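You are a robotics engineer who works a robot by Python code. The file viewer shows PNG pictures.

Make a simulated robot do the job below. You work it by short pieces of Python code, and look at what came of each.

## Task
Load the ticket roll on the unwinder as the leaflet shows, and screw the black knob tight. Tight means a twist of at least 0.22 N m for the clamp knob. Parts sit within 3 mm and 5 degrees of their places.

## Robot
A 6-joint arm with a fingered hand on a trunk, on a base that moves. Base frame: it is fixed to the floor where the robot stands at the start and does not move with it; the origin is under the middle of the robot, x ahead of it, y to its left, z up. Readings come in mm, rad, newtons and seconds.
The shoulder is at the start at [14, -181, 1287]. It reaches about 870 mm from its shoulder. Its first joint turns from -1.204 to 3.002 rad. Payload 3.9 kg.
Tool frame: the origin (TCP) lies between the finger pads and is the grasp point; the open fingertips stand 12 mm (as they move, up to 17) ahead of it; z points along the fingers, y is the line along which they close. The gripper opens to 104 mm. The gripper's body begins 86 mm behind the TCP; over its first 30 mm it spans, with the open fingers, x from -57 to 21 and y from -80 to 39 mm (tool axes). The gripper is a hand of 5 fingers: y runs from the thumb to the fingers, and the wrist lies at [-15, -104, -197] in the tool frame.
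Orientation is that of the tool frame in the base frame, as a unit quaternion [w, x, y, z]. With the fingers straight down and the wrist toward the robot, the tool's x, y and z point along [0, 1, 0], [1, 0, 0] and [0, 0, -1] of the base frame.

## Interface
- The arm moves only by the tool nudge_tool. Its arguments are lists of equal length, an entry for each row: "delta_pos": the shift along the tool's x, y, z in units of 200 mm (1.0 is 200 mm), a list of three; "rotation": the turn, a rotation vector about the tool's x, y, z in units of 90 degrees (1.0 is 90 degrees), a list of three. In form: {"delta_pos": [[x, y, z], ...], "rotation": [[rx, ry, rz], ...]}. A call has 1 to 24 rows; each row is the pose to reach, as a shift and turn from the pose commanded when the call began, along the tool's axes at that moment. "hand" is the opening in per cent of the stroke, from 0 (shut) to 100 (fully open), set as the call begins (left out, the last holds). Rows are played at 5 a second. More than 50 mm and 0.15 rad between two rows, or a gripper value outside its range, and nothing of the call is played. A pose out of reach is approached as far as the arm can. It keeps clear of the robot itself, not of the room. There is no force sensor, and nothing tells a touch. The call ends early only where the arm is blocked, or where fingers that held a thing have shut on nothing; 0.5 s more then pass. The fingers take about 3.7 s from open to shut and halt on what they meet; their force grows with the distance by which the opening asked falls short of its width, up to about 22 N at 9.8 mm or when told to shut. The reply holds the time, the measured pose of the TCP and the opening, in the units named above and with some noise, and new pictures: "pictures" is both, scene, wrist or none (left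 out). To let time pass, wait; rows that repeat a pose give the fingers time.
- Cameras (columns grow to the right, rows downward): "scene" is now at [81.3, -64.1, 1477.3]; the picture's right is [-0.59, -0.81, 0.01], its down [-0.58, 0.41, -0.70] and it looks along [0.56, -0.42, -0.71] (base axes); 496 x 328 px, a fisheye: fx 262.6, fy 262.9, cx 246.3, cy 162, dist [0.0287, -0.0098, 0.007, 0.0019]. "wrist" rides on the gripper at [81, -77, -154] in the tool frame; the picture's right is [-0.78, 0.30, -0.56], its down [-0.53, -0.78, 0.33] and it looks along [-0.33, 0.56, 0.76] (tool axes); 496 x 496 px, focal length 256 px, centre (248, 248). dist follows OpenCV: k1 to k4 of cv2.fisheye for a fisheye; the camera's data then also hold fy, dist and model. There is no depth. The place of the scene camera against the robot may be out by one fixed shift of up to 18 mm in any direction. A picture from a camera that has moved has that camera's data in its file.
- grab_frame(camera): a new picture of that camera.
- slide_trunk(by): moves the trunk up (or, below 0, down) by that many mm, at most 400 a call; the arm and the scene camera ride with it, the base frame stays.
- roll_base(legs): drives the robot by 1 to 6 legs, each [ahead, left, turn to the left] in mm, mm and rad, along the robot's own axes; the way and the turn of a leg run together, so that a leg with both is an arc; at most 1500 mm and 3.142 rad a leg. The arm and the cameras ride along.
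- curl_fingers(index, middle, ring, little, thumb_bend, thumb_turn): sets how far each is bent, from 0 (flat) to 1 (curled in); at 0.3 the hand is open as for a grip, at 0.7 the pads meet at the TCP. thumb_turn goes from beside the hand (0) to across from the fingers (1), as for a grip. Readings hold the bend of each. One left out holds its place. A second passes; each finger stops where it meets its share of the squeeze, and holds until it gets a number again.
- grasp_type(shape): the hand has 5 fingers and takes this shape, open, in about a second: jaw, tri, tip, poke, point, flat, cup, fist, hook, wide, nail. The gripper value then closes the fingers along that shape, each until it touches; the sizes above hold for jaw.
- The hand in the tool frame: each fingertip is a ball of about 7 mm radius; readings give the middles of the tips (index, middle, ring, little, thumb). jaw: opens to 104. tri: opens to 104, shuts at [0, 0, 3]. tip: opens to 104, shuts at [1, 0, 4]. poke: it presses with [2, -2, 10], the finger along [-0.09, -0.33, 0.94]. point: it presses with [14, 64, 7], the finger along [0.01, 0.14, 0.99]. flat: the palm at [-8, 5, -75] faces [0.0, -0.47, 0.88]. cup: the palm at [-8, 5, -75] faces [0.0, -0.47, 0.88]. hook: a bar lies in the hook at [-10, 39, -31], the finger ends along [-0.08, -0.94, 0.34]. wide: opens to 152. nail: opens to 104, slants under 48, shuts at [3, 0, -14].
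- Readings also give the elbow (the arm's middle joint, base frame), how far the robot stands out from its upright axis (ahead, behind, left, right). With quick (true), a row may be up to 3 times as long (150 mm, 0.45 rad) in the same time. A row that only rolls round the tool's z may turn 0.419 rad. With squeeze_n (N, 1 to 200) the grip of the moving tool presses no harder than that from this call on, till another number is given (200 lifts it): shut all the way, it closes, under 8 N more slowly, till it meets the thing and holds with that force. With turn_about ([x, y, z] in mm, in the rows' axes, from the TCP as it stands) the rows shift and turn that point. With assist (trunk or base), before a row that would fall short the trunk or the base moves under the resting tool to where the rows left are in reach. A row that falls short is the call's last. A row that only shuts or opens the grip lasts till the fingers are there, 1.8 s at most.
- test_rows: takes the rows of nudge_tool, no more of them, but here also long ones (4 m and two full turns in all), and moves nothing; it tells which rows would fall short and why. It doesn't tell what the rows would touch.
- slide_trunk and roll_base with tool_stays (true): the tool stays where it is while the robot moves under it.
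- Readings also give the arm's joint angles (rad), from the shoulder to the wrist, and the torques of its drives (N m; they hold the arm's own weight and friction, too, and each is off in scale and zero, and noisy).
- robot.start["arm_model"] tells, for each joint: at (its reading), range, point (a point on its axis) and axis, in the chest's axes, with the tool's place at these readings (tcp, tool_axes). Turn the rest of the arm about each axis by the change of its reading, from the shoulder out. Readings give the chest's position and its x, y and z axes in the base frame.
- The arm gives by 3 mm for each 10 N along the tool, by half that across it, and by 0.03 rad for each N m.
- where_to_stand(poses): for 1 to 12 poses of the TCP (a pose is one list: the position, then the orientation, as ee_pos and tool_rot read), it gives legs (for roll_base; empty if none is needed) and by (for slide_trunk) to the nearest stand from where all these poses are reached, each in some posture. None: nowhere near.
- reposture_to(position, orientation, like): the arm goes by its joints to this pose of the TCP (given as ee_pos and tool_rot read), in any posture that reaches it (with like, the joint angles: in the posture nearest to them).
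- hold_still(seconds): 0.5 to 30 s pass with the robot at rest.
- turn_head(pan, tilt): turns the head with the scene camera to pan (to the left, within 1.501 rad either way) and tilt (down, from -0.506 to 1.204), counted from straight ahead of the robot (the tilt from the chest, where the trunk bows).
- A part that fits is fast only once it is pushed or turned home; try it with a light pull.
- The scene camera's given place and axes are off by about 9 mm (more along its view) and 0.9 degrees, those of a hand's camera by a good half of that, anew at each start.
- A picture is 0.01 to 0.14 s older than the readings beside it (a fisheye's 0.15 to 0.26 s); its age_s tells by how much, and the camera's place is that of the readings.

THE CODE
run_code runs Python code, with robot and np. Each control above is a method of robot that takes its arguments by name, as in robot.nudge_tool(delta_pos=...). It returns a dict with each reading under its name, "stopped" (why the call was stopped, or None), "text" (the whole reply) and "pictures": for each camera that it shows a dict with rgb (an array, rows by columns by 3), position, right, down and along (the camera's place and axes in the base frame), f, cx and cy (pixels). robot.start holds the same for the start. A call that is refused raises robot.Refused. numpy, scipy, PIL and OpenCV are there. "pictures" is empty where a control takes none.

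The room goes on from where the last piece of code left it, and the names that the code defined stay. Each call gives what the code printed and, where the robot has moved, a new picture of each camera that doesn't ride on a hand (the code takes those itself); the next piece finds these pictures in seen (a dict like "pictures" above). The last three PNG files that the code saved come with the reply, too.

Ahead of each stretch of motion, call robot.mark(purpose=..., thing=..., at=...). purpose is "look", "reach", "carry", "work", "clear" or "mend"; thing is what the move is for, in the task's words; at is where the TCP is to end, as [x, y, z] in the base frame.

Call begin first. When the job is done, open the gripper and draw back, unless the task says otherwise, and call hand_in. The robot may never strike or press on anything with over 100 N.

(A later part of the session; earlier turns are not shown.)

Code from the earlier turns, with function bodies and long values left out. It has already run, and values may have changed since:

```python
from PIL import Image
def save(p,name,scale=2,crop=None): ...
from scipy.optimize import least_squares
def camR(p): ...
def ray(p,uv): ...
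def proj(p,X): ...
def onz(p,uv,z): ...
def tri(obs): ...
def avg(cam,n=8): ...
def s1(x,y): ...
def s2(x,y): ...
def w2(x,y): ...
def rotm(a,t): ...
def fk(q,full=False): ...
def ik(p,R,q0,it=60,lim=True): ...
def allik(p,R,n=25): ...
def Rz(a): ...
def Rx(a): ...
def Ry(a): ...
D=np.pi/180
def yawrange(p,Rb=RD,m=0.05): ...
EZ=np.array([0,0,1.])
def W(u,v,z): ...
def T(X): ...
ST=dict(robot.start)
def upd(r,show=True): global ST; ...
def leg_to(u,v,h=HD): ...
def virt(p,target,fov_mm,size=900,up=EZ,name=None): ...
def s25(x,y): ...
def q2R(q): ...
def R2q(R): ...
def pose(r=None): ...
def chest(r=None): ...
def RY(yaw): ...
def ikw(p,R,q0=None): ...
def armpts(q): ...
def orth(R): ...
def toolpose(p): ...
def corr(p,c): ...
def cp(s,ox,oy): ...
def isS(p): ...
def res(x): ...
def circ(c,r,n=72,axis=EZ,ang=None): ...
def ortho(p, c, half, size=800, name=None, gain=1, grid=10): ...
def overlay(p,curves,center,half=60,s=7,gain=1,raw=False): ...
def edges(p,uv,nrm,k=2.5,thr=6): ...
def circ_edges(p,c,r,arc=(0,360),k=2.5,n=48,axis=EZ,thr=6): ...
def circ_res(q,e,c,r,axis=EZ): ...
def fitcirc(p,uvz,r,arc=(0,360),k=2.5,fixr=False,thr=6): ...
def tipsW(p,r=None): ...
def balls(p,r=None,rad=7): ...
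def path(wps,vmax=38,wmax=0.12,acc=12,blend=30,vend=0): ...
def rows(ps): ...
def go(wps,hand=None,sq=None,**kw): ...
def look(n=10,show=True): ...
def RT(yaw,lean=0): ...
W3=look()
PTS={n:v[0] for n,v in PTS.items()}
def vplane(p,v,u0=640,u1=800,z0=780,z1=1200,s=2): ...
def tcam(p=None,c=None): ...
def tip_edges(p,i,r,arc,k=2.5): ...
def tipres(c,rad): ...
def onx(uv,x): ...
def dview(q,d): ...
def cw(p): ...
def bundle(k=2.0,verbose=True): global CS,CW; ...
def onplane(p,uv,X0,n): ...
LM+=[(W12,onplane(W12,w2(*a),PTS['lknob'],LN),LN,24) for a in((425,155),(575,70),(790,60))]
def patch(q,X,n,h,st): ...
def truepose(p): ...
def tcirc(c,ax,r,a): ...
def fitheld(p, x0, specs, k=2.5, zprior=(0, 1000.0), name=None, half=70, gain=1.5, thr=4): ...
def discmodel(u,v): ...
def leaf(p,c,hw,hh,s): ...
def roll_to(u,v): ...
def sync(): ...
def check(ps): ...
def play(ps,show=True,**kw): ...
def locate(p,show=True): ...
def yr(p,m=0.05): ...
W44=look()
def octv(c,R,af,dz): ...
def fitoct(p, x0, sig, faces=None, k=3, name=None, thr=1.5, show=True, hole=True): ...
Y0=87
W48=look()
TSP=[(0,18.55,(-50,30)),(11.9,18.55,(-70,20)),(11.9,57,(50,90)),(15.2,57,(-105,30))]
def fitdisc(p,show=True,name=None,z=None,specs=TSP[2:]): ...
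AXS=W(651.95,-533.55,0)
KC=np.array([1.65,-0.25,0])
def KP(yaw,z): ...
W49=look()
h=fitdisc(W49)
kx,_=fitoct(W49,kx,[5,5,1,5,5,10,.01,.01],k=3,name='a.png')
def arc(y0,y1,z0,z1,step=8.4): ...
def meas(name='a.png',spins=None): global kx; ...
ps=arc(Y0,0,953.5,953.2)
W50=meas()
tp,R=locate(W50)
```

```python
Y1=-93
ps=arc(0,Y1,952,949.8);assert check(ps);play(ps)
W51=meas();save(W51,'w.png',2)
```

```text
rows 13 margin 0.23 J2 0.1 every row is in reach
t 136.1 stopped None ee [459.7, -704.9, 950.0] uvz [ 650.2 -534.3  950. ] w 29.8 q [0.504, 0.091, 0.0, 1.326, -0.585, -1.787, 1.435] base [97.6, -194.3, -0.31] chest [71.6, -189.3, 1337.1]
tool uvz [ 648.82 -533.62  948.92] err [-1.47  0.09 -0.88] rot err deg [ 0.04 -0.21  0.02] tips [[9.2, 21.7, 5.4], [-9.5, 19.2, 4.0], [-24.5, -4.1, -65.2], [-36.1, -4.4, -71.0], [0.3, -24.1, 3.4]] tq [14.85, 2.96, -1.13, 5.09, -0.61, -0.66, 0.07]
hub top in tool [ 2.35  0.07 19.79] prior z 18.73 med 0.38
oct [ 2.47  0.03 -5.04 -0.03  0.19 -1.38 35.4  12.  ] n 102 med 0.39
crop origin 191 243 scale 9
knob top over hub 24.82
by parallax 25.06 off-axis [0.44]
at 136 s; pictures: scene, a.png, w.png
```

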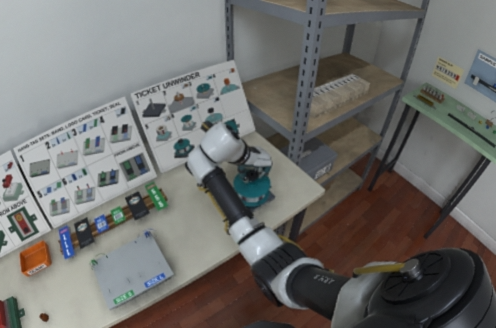

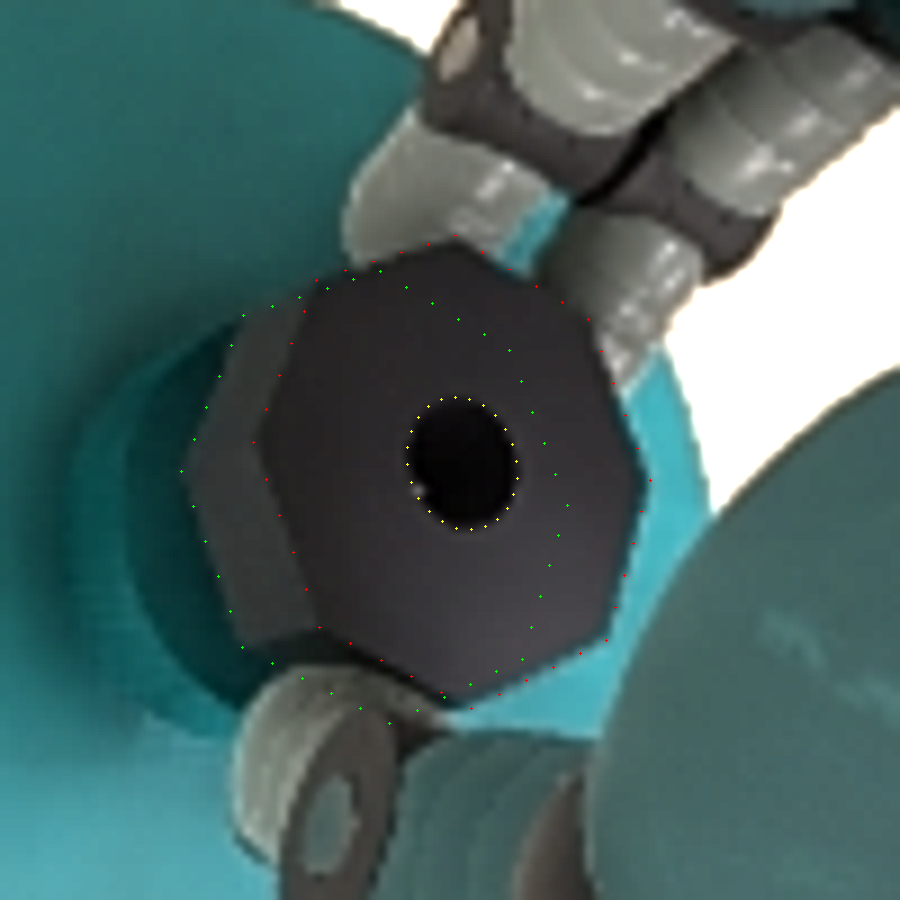

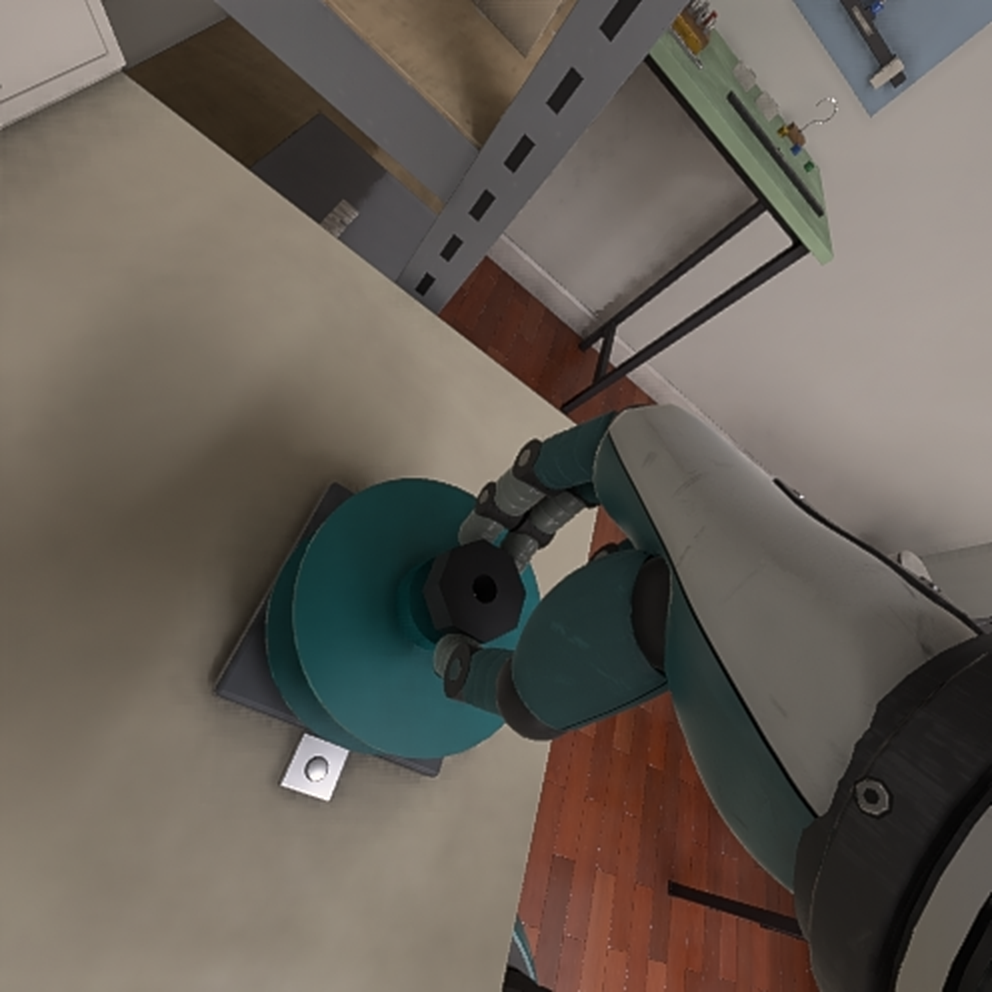

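```python
def windback(y0,y1,z):
    ps=[KP(y0,z)]*2+arc(y0,y1,z,z,step=20)
    try: assert check(ps);play(ps,hand=50)
    except robot.Refused as ex:
        print(ex);ps=[KP(y0,z)]+arc(y0,y1,z,z,step=8.5);play(ps,hand=50)
windback(Y1,Y0,951)
W52=meas()
```

```text
rows 12 margin 0.12 J2 0.1 every row is in reach
t 139.0 stopped None ee [463.5, -705.1, 951.0] uvz [ 653.8 -533.4  951. ] w 51.7 q [0.724, 0.51, 0.0, 1.044, 1.058, -1.888, -1.587] base [97.7, -194.3, -0.31] chest [72.7, -191.7, 1337.7]
tool uvz [ 654.23 -533.45  951.49] err [ 0.62 -0.07  0.49] rot err deg [ 0.24 -0.2   0.02] tips [[9.1, 33.0, 4.2], [-9.7, 34.5, 3.5], [-25.2, -7.8, -55.0], [-35.8, -8.3, -61.5], [0.8, -34.5, 2.8]] tq [17.96, 10.34, -0.94, 5.45, 0.1, -0.05, 0.12]
hub top in tool [ 3.  -1.4 20.1] prior z 21.28 med 0.33
oct [ 1.83 -0.54 -4.74  0.43  0.05 -1.22 35.4  12.  ] n 119 med 0.4
crop origin 192 245 scale 9
knob top over hub 24.84
by parallax 26.35 off-axis [0.24]
at 139 s; pictures: scene, a.png
```

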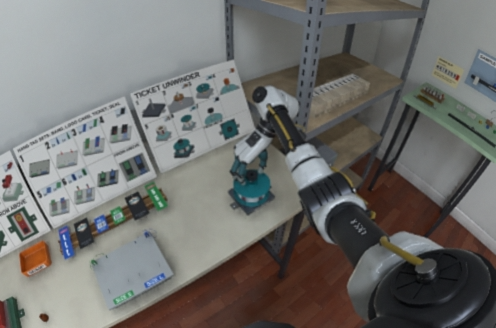

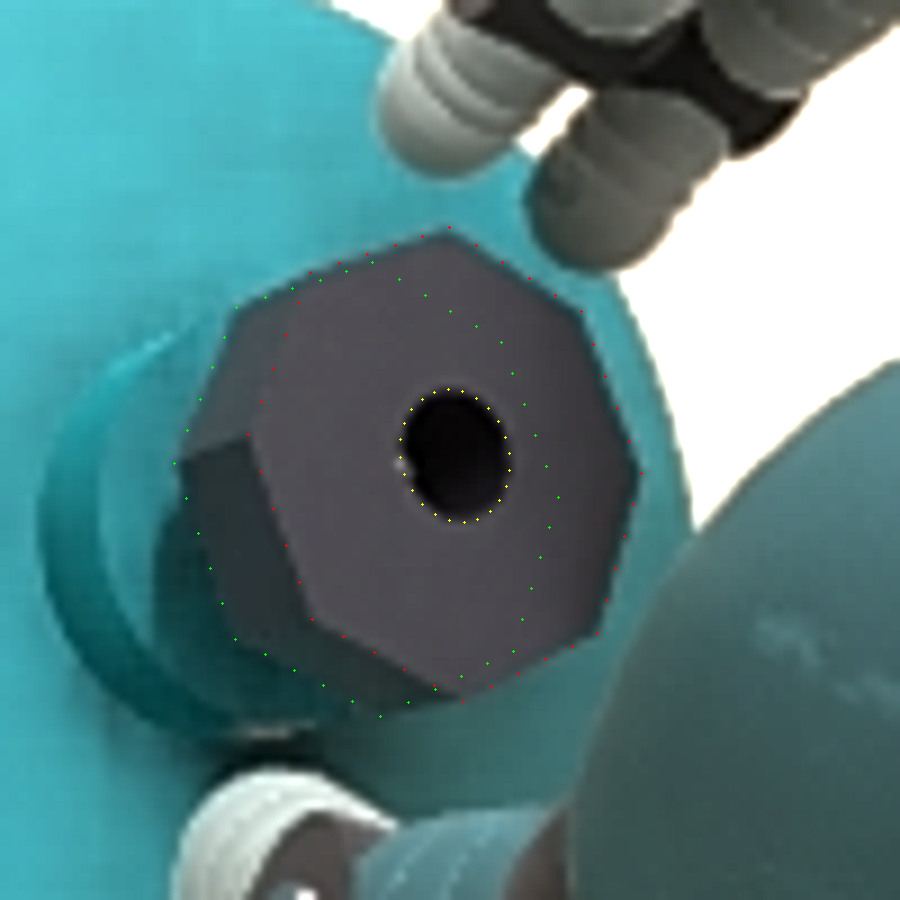

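```python
play([KP(Y0,949.8)]*3,hand=0,squeeze_n=10)
ps=arc(Y0,0,949.8,948.2);assert check(ps);play(ps)
W53=meas();tp,R=locate(W53);print('tip in tool',R.T@(W(652.1,-532.75,941)-tp))
```

```text
t 140.1 stopped None ee [464.0, -705.0, 950.7] uvz [ 654.3 -533.1  950.7] w 29.6 q [0.724, 0.508, 0.0, 1.042, 1.054, -1.885, -1.585] base [97.7, -194.3, -0.31] chest [72.7, -191.2, 1337.7]
rows 12 margin 0.16 J2 0.51 every row is in reach
t 143.0 stopped None ee [462.3, -705.4, 948.3] uvz [ 652.8 -534.   948.3] w 28.6 q [0.199, 0.513, 0.0, 1.765, 0.48, -1.288, 0.099] base [97.7, -194.3, -0.31] chest [72.6, -191.6, 1337.7]
tool uvz [ 652.36 -535.71  949.28] err [ 0.16 -0.51  1.08] rot err deg [ 0.35 -0.23 -0.08] tips [[9.0, 22.0, 3.8], [-9.5, 20.7, 3.4], [-24.8, -3.7, -66.5], [-37.5, -5.4, -69.5], [-0.4, -23.0, 2.9]] tq [9.91, 13.9, -1.28, 5.22, -0.53, 0.1, 0.01]
hub top in tool [ 1.67 -1.16 18.67] prior z 19.1 med 0.37
oct [ 1.48 -0.09 -5.53 -0.27 -0.31 -2.13 35.4  12.  ] n 100 med 0.39
crop origin 193 244 scale 9
knob top over hub 24.21
by parallax 24.84 off-axis [0.28]
landmarks [1, 2, 3, 4, 5, 6, 7, 8, 9, 10, 11] res [-0.1 -0.1  0.4  0.  -0.2  0.1  0.1  0.1 -0.   0.   0.2  0.1 -0.   0.   0.1 -0.1 -0.   0.  -0.1 -0.1 -0.1 -0.1] 
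 located [ 652.72 -534.41  948.38] minus cmd [0.52 0.79 0.18] [ 0.35 -0.24 -0.02]
tip in tool [ 1.615 -0.651  7.388]
at 143 s; pictures: scene, a.png
```

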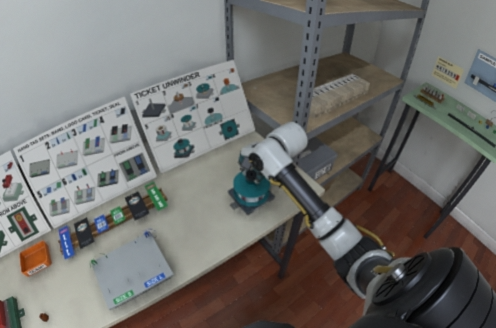

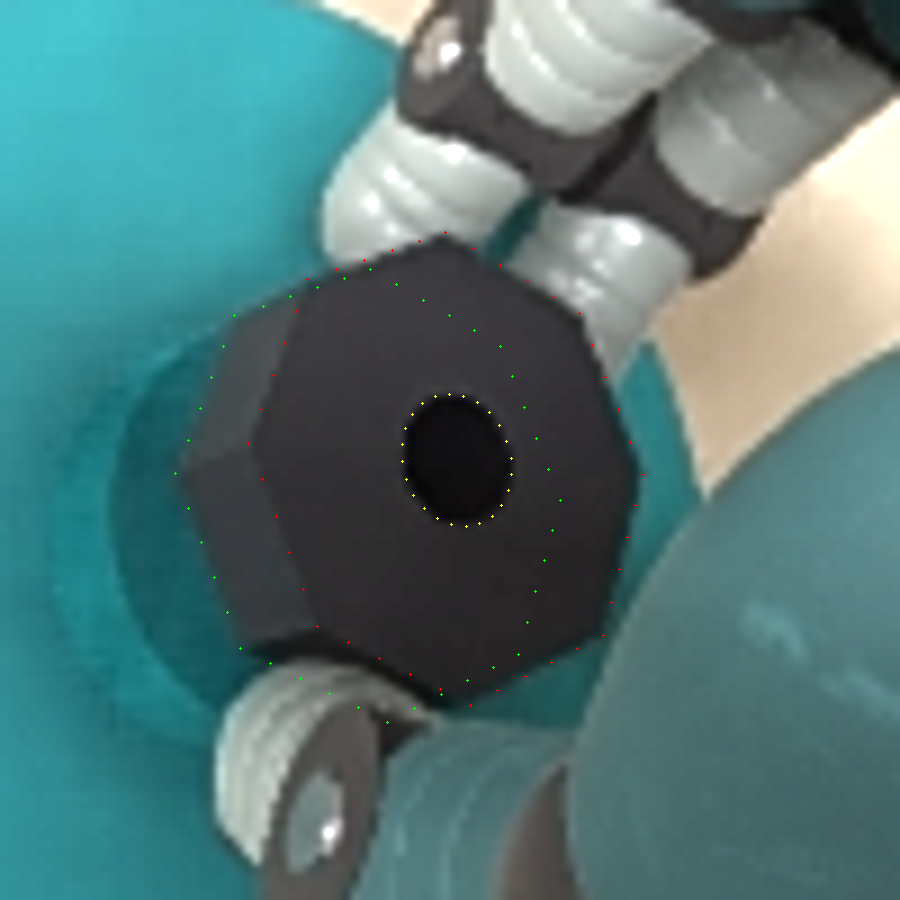

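```python
ps=arc(0,Y1,948.5,948.0,step=12);assert check(ps);play(ps)
W54=meas('b.png')
if abs(kx[5])<5:
    windback(Y1,Y0,949)
    W55=meas()
```

```text
rows 9 margin 0.23 J2 0.09 every row is in reach
t 145.2 stopped None ee [459.4, -705.7, 949.0] uvz [ 650.1 -535.2  949. ] w 28.6 q [0.506, 0.093, 0.0, 1.319, -0.583, -1.785, 1.436] base [97.6, -194.3, -0.31] chest [72.3, -189.7, 1337.1]
tool uvz [ 650.82 -534.29  948.1 ] err [ 0.53 -0.58  0.1 ] rot err deg [ 0.02 -0.04  0.11] tips [[9.0, 22.0, 3.8], [-9.5, 20.7, 3.4], [-24.8, -3.7, -66.5], [-37.5, -5.4, -69.5], [-0.4, -23.0, 2.9]] tq [14.99, 3.17, -1.24, 5.05, -0.6, -0.5, 0.06]
hub top in tool [ 2.21 -0.45 18.  ] prior z 17.9 med 0.55
oct [ 2.26 -0.44 -5.89  0.01 -0.27 -1.15 35.4  12.  ] n 101 med 0.41
crop origin 192 244 scale 9
knob top over hub 23.89
by parallax 24.16 off-axis [0.41]
rows 12 margin 0.13 J2 0.09 every row is in reach
t 149.2 stopped None ee [463.0, -704.7, 949.4] uvz [ 653.2 -533.1  949.4] w 52.3 q [0.726, 0.504, 0.0, 1.038, 1.047, -1.89, -1.588] base [97.6, -194.3, -0.31] chest [71.8, -190.9, 1336.3]
tool uvz [ 653.3  -533.91  949.12] err [-0.31 -0.52  0.12] rot err deg [-0.06  0.26  0.15] tips [[9.3, 33.0, 5.1], [-9.5, 33.5, 3.0], [-25.4, -6.9, -54.9], [-37.6, -7.7, -61.4], [-0.1, -34.3, 2.9]] tq [17.84, 10.61, -1.02, 5.7, 0.07, 0.07, 0.07]
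hub top in tool [ 1.48 -0.94 19.02] prior z 18.92 med 0.38
oct [ 0.32 -0.03 -4.63 -0.37  0.12 -0.87 35.4  12.  ] n 120 med 0.41
crop origin 193 245 scale 9
knob top over hub 23.66
by parallax 25.52 off-axis [0.26]
at 149 s; pictures: scene, b.png, a.png
```

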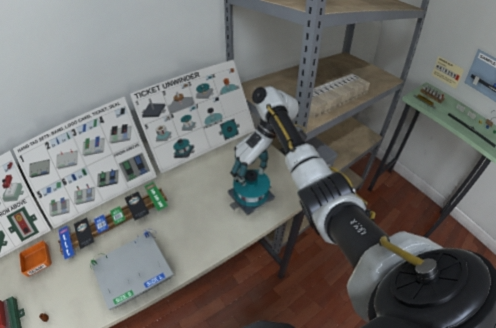

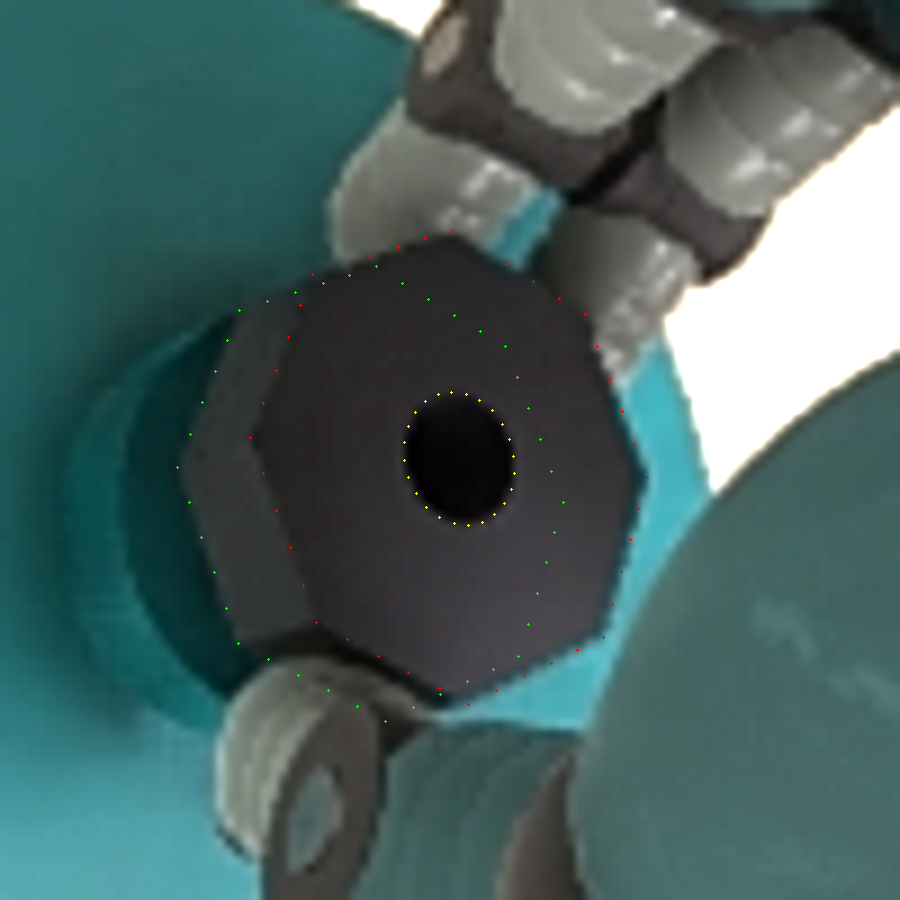

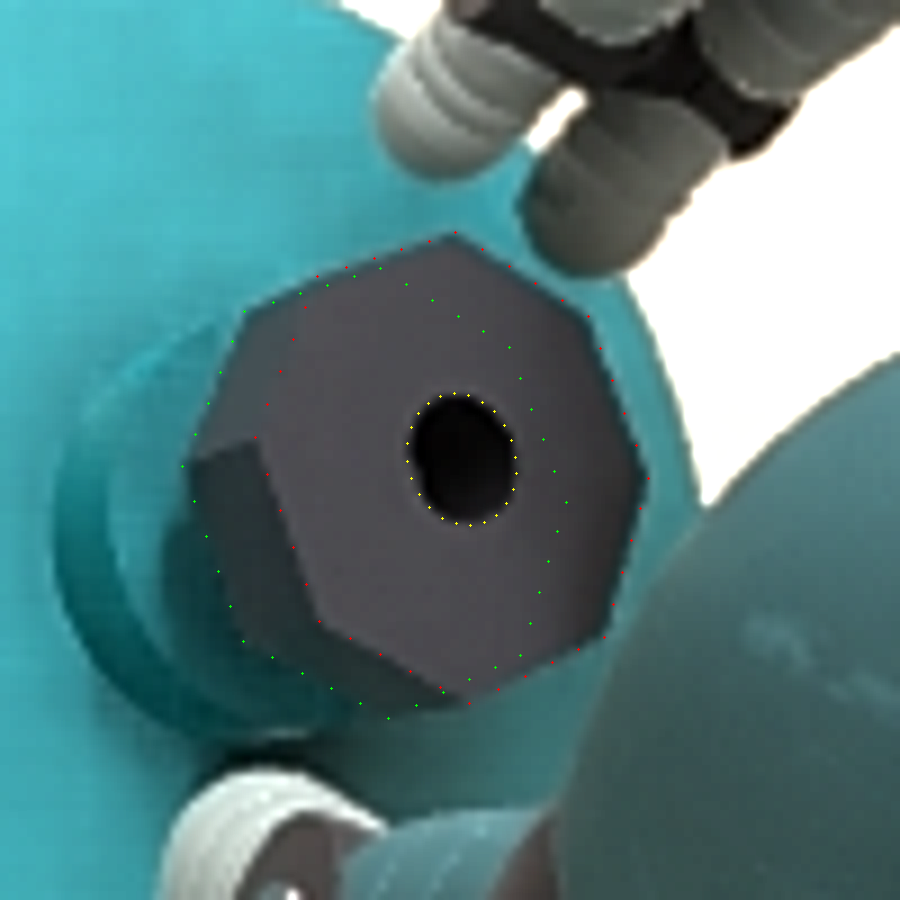

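```python
def stroke(z):
    ps=[KP(Y0,z)]*4+arc(Y0,Y1,z,z-1.0,step=12);assert check(ps);play(ps,hand=0,squeeze_n=10)
stroke(948.6)
W56=meas('b.png',spins=[-20,-10,0,10,20])
if abs(kx[5])<4:
    windback(Y1,Y0,948)
    W57=meas()
```

```text
rows 20 margin 0.13 J2 0.09 every row is in reach
t 154.6 stopped None ee [458.7, -704.6, 947.5] uvz [ 649.1 -534.3  947.5] w 30.1 q [0.504, 0.093, 0.0, 1.321, -0.579, -1.789, 1.438] base [97.7, -194.3, -0.31] chest [72.0, -189.5, 1337.6]
tool uvz [ 649.44 -534.41  947.45] err [-0.85 -0.7  -0.15] rot err deg [ 0.2   0.08 -0.15] tips [[8.9, 21.9, 4.1], [-8.2, 19.7, 4.2], [-24.6, -4.4, -66.0], [-36.7, -6.3, -71.7], [0.9, -24.0, 3.4]] tq [15.23, 4.86, -1.25, 5.41, -0.9, -0.71, 0.05]
hub top in tool [ 2.51 -0.02 17.59] prior z 17.25 med 0.33
oct [ 2.75 -0.27 -6.2   0.14 -0.23 -0.28 35.4  12.  ] n 100 med 0.39
crop origin 192 243 scale 9
knob top over hub 23.79
by parallax 23.65 off-axis [0.38]
rows 12 margin 0.13 J2 0.09 every row is in reach
t 158.3 stopped None ee [463.4, -705.2, 948.1] uvz [ 653.8 -533.5  948.1] w 51.8 q [0.731, 0.504, 0.0, 1.028, 1.045, -1.888, -1.595] base [97.7, -194.3, -0.31] chest [72.2, -190.4, 1336.5]
tool uvz [ 655.27 -533.9   948.5 ] err [ 1.66 -0.52  0.5 ] rot err deg [0.03 0.14 0.15] tips [[7.4, 32.7, 4.2], [-9.2, 33.1, 4.0], [-25.6, -7.7, -55.9], [-36.2, -9.2, -61.4], [0.4, -33.6, 2.9]] tq [16.42, 10.3, -1.17, 5.82, 0.1, 0.13, 0.08]
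hub top in tool [ 3.17 -1.13 17.97] prior z 18.31 med 0.51
oct [ 2.17 -0.27 -5.46 -0.01 -0.19 -0.26 35.4  12.  ] n 118 med 0.4
crop origin 192 244 scale 9
knob top over hub 23.43
by parallax 25.02 off-axis [0.32]
at 158 s; pictures: scene, b.png, a.png
```

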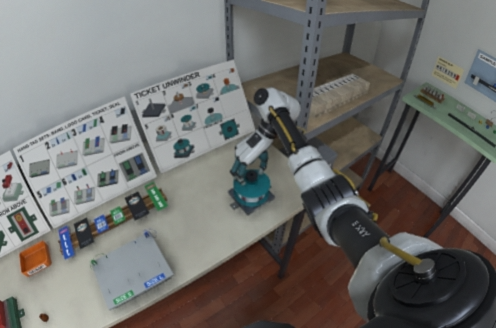

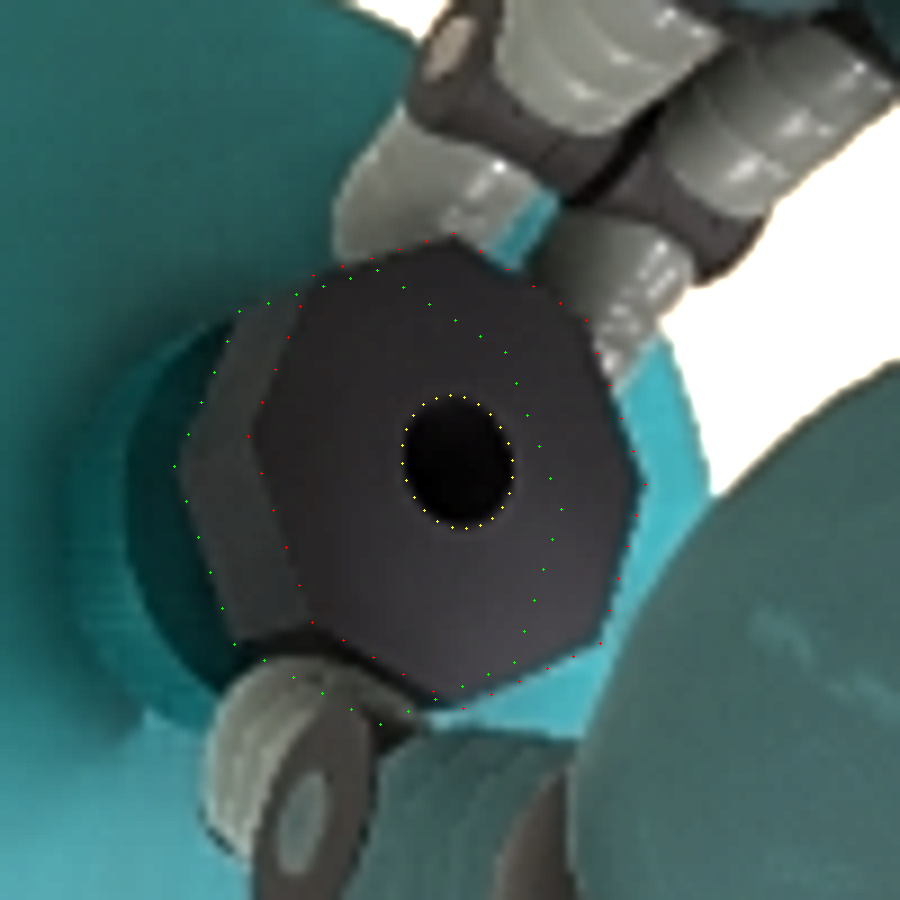

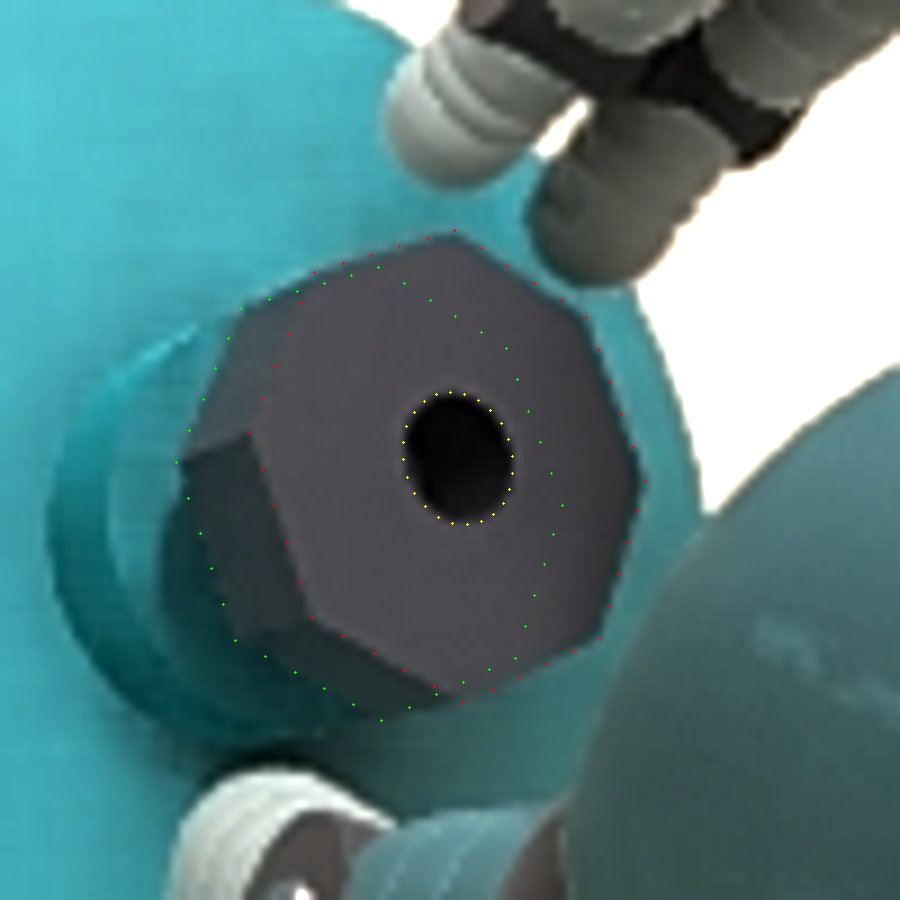

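```python
z=948.2
for i in range(2):
    stroke(z)
    Wa=meas('b.png',spins=[-20,-10,0,10,20])
    if abs(kx[5])>3.5 or abs(ST['joint torques'][6]-0.06)>0.13: print('RESISTANCE');break
    z-=0.7
    windback(Y1,Y0,z)
    Wb=meas()
```

```text
rows 20 margin 0.13 J2 0.09 every row is in reach
t 163.9 stopped None ee [459.9, -704.7, 947.3] uvz [ 650.3 -534.1  947.3] w 29.8 q [0.499, 0.093, 0.0, 1.323, -0.579, -1.778, 1.438] base [97.6, -194.2, -0.31] chest [72.2, -188.9, 1337.1]
tool uvz [ 649.24 -534.65  946.76] err [-1.05 -0.94 -0.44] rot err deg [-0.04 -0.25  0.24] tips [[8.9, 21.4, 3.8], [-7.7, 20.2, 4.3], [-25.9, -4.2, -65.9], [-37.4, -4.8, -70.8], [0.9, -23.6, 2.6]] tq [16.76, 5.97, -1.1, 5.75, -0.97, 0.46, 0.22]
hub top in tool [ 2.67 -0.07 16.54] prior z 16.57 med 0.29
oct [ 2.77 -0.12 -5.98 -0.04 -0.11  0.14 35.4  12.  ] n 102 med 0.38
crop origin 192 243 scale 9
knob top over hub 22.53
by parallax 22.74 off-axis [0.49]
RESISTANCE
at 164 s; pictures: scene, b.png
```

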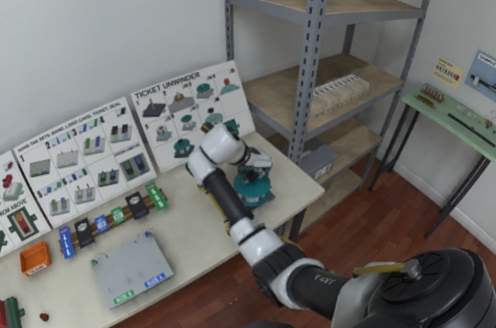

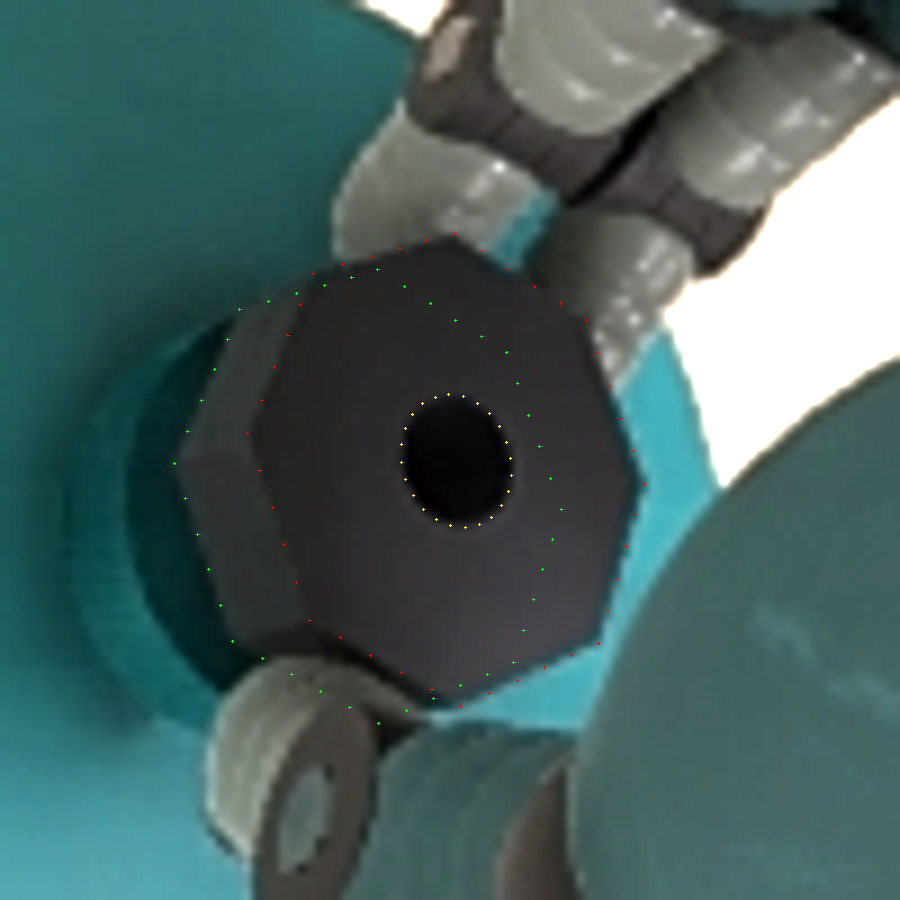

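```python
for i in range(2):
    z-=0.75
    windback(Y1,Y0,z)
    Wb=meas();s0=kx[5]
    stroke(z)
    Wa=meas('b.png',spins=[-20,-10,0,10,20])
    if abs(kx[5]-s0)>2.5: print('RESISTANCE');break
```

```text
rows 12 margin 0.13 J2 0.1 every row is in reach
t 167.8 stopped None ee [461.9, -706.2, 946.8] uvz [ 652.6 -534.9  946.8] w 52.3 q [0.721, 0.506, 0.0, 1.038, 1.049, -1.883, -1.592] base [97.6, -194.3, -0.31] chest [72.0, -190.6, 1337.2]
tool uvz [ 651.68 -534.69  947.33] err [-1.93 -1.31 -0.12] rot err deg [-0.06  0.12 -0.04] tips [[9.6, 32.5, 4.2], [-8.4, 32.5, 3.4], [-25.2, -6.7, -55.7], [-35.5, -7.7, -62.2], [0.1, -34.1, 3.4]] tq [17.19, 10.97, -0.93, 5.81, 0.15, -0.15, 0.09]
hub top in tool [ 1.63 -1.21 16.87] prior z 17.13 med 0.34
oct [ 0.29 -0.22 -5.49  0.24  0.23 -0.17 35.4  12.  ] n 117 med 0.4
crop origin 194 245 scale 9
knob top over hub 22.36
by parallax 24.4 off-axis [0.23]
rows 20 margin 0.13 J2 0.09 every row is in reach
t 173.0 stopped None ee [459.9, -705.3, 945.9] uvz [ 650.5 -534.6  945.9] w 29.7 q [0.503, 0.089, 0.0, 1.314, -0.586, -1.778, 1.443] base [97.6, -194.3, -0.31] chest [74.1, -190.2, 1336.8]
tool uvz [ 649.97 -534.65  946.07] err [-0.32 -0.94 -0.38] rot err deg [-0.07 -0.2  -0.1 ] tips [[9.2, 21.6, 3.8], [-9.0, 19.6, 4.0], [-24.9, -3.8, -66.1], [-37.1, -5.2, -71.5], [-0.3, -24.7, 3.0]] tq [16.01, 4.06, -1.13, 6.33, -0.77, -0.34, 0.09]
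hub top in tool [ 1.81 -0.52 15.61] prior z 15.87 med 0.43
oct [ 1.81 -0.56 -6.55  0.44  0.02 -0.22 35.4  12.  ] n 102 med 0.4
crop origin 193 244 scale 9
knob top over hub 22.15
by parallax 22.47 off-axis [0.54]
rows 12 margin 0.13 J2 0.1 every row is in reach
t 177.0 stopped None ee [462.7, -705.7, 945.8] uvz [ 653.3 -534.2  945.8] w 51.8 q [0.73, 0.504, 0.0, 1.026, 1.042, -1.883, -1.597] base [97.6, -194.3, -0.31] chest [71.1, -190.1, 1337.9]
tool uvz [ 653.05 -534.37  946.48] err [-0.56 -0.98 -0.22] rot err deg [-0.02  0.12  0.12] tips [[9.1, 33.3, 3.6], [-7.8, 32.9, 4.0], [-25.2, -6.8, -55.9], [-36.5, -7.7, -62.5], [0.2, -34.2, 2.9]] tq [17.48, 10.83, -1.01, 6.09, 0.1, 0.05, 0.08]
hub top in tool [ 1.63  0.16 16.66] prior z 16.29 med 0.27
oct [ 0.45  0.96 -4.86  0.03  0.45 -0.21 35.4  12.  ] n 117 med 0.4
crop origin 194 244 scale 9
knob top over hub 21.52
by parallax 23.2 off-axis [0.19]
rows 20 margin 0.13 J2 0.09 every row is in reach
t 182.4 stopped None ee [460.5, -703.6, 946.2] uvz [ 650.5 -532.8  946.2] w 28.5 q [0.503, 0.091, 0.0, 1.316, -0.583, -1.777, 1.442] base [97.6, -194.3, -0.31] chest [72.2, -190.0, 1337.5]
tool uvz [ 649.22 -533.09  946.15] err [-1.07  0.63  0.45] rot err deg [-0.03 -0.19  0.11] tips [[8.6, 21.9, 4.3], [-9.1, 21.4, 2.1], [-25.0, -4.0, -65.6], [-37.3, -6.1, -71.8], [0.2, -24.3, 3.7]] tq [16.38, 5.25, -1.3, 5.79, -0.98, 0.05, 0.11]
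hub top in tool [ 1.97  0.01 15.3 ] prior z 15.96 med 0.31
oct [ 2.03 -0.04 -5.75 -0.05  0.15 -1.46 35.4  12.  ] n 104 med 0.41
crop origin 192 244 scale 9
knob top over hub 21.06
by parallax 21.29 off-axis [0.49]
at 182 s; pictures: scene, a.png, b.png
```

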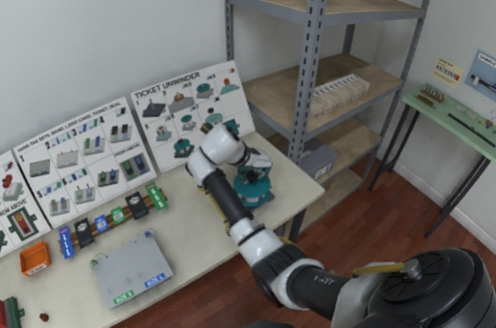

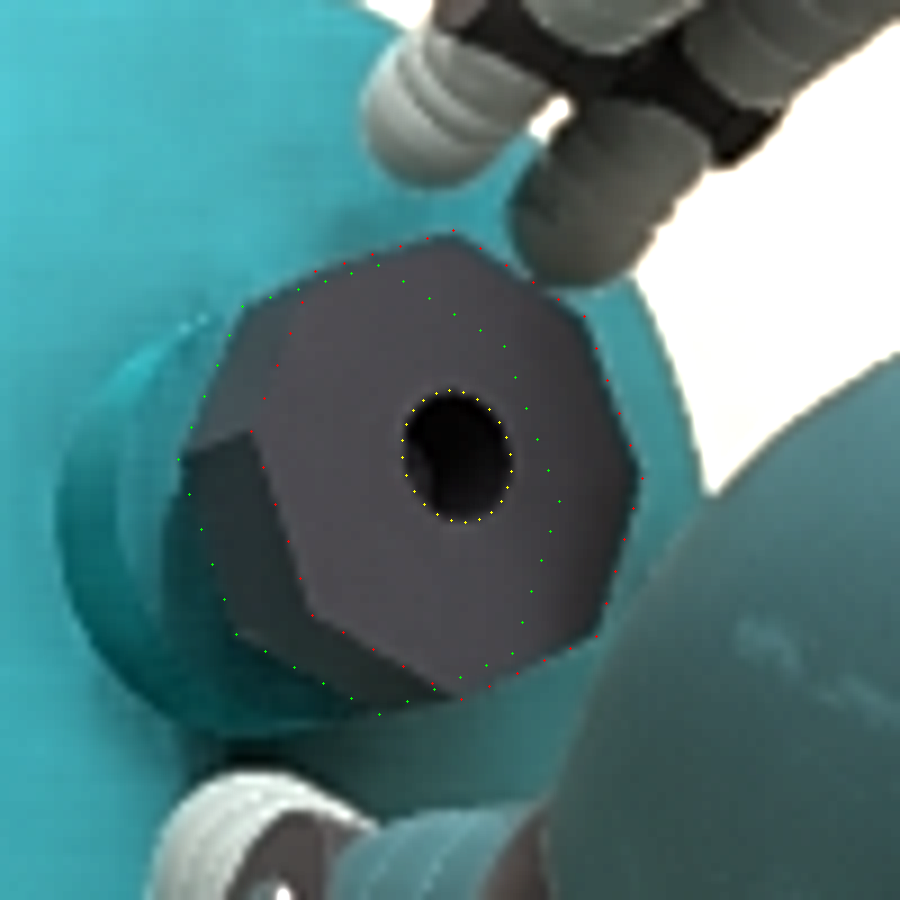

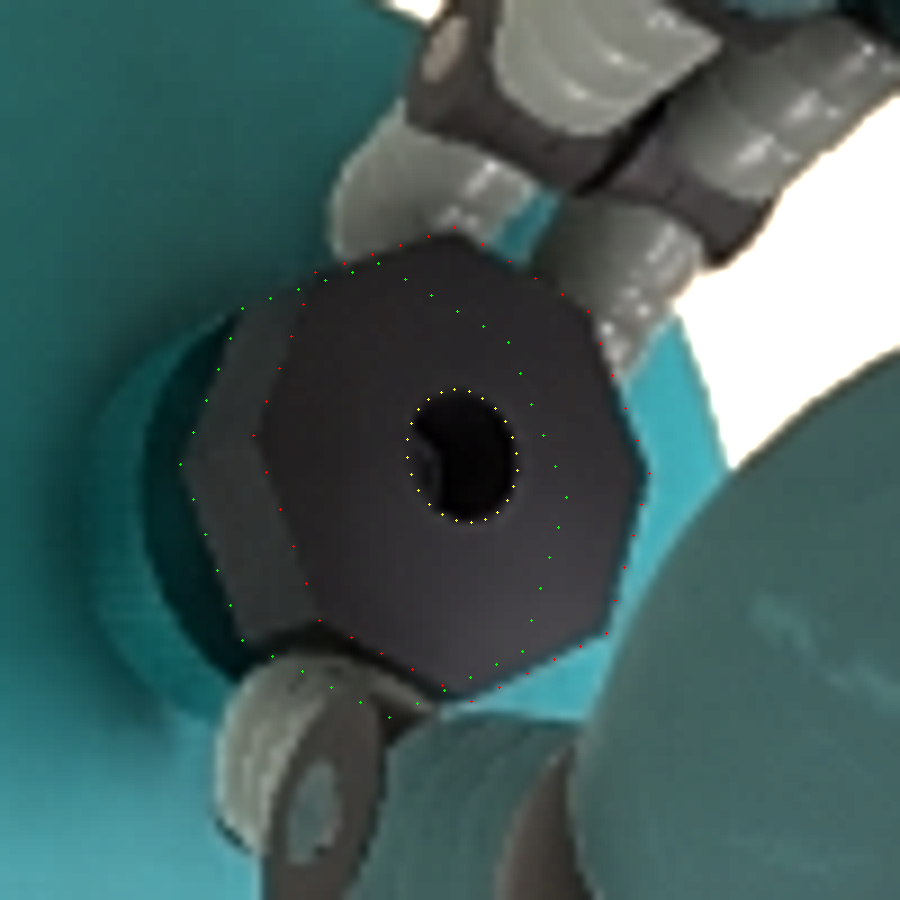

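```python
z=946.0
windback(Y1,Y0,z)
Wb=meas();s0=kx[5]
yaw=Y0
for i in range(3):
    ps=([KP(Y0,z)]*4 if i==0 else [])+arc(yaw,yaw-60,z,z-.3,step=11);assert check(ps)
    play(ps,**(dict(hand=0,squeeze_n=10) if i==0 else {}));yaw-=60;z-=.3
    Wa=meas('b.png',spins=[-20,-10,0,10,20])
    if abs(kx[5]-s0)>3: print('RESISTANCE',yaw);break
```

```text
rows 12 margin 0.13 J2 0.09 every row is in reach
t 186.2 stopped None ee [462.5, -704.7, 946.5] uvz [ 652.8 -533.3  946.5] w 52.1 q [0.726, 0.504, 0.0, 1.028, 1.049, -1.881, -1.597] base [97.7, -194.3, -0.31] chest [72.1, -190.2, 1337.0]
tool uvz [ 654.21 -535.07  945.65] err [ 0.6  -1.69 -0.35] rot err deg [ 0.39  0.02 -0.02] tips [[8.2, 33.5, 3.8], [-9.2, 33.5, 3.0], [-24.5, -7.0, -55.1], [-35.8, -7.9, -62.7], [0.0, -34.1, 2.3]] tq [17.64, 12.09, -0.9, 5.75, 0.17, 0.01, 0.16]
hub top in tool [ 3.24 -0.98 15.92] prior z 15.47 med 0.32
oct [ 2.13 -0.16 -5.    0.15 -0.09 -1.66 35.4  12.  ] n 118 med 0.41
crop origin 192 244 scale 9
knob top over hub 20.91
by parallax 22.4 off-axis [0.15]
rows 11 margin 0.13 J2 0.5 every row is in reach
t 189.8 stopped None ee [462.7, -707.0, 945.8] uvz [ 653.7 -535.4  945.8] w 28.5 q [0.267, 0.616, 0.0, 1.649, 0.888, -1.309, -0.415] base [97.7, -194.3, -0.31] chest [71.7, -190.4, 1337.0]
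tool uvz [ 654.08 -535.6   945.77] err [ 1.15 -0.69  0.07] rot err deg [ 0.1   0.14 -0.09] tips [[9.3, 21.0, 4.4], [-8.9, 21.0, 3.6], [-25.3, -3.4, -64.8], [-37.1, -5.9, -70.8], [0.1, -24.6, 2.5]] tq [11.8, 14.43, -1.28, 5.87, -0.27, 0.38, 0.17]
hub top in tool [ 1.79 -0.85 14.88] prior z 15.58 med 0.3
oct [ 1.28  0.35 -5.52  0.13  0.91 -2.63 35.4  12.  ] n 104 med 0.39
crop origin 193 244 scale 9
knob top over hub 20.4
by parallax 21.45 off-axis [0.53]
rows 7 margin 0.6 J2 0.3 every row is in reach
t 191.5 stopped None ee [461.8, -706.4, 946.1] uvz [ 652.6 -535.1  946.1] w 28.3 q [0.241, 0.297, 0.0, 1.721, -0.049, -1.41, 0.576] base [97.6, -194.3, -0.31] chest [71.4, -189.9, 1337.3]
tool uvz [ 650.76 -534.67  945.83] err [-0.5   0.4   0.43] rot err deg [ 0.09 -0.09  0.21] tips [[9.3, 21.0, 4.4], [-8.9, 21.0, 3.6], [-25.3, -3.4, -64.8], [-37.1, -5.9, -70.8], [0.1, -24.6, 2.5]] tq [11.21, 9.62, -1.18, 6.61, -0.56, 0.12, 0.05]
hub top in tool [ 1.49 -0.53 14.66] prior z 15.64 med 0.3
oct [ 1.76 -0.13 -6.26  0.89  0.94 -2.68 35.4  12.  ] n 101 med 0.41
crop origin 193 244 scale 9
knob top over hub 20.92
by parallax 20.68 off-axis [0.03]
rows 7 margin 0.24 J2 0.09 every row is in reach
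t 193.3 stopped None ee [458.4, -705.1, 944.7] uvz [ 649.  -534.9  944.7] w 28.0 q [0.499, 0.091, 0.0, 1.316, -0.585, -1.777, 1.445] base [97.7, -194.3, -0.31] chest [72.4, -189.0, 1338.4]
tool uvz [ 649.81 -533.55  944.84] err [-0.48  0.16 -0.26] rot err deg [-0.24 -0.17 -0.12] tips [[9.3, 21.0, 4.4], [-8.9, 20.1, 3.9], [-25.3, -3.4, -64.8], [-37.1, -5.9, -70.8], [0.9, -24.0, 2.3]] tq [15.7, 4.59, -1.03, 5.84, -1.01, -0.54, 0.09]
hub top in tool [ 2.56 -0.4  14.06] prior z 14.64 med 0.29
oct [ 2.58 -0.35 -5.96  0.13  0.03 -0.99 35.4  12.  ] n 102 med 0.38
crop origin 192 244 scale 9
knob top over hub 20.02
by parallax 20.31 off-axis [0.5]
at 193 s; pictures: scene, a.png, b.png
```

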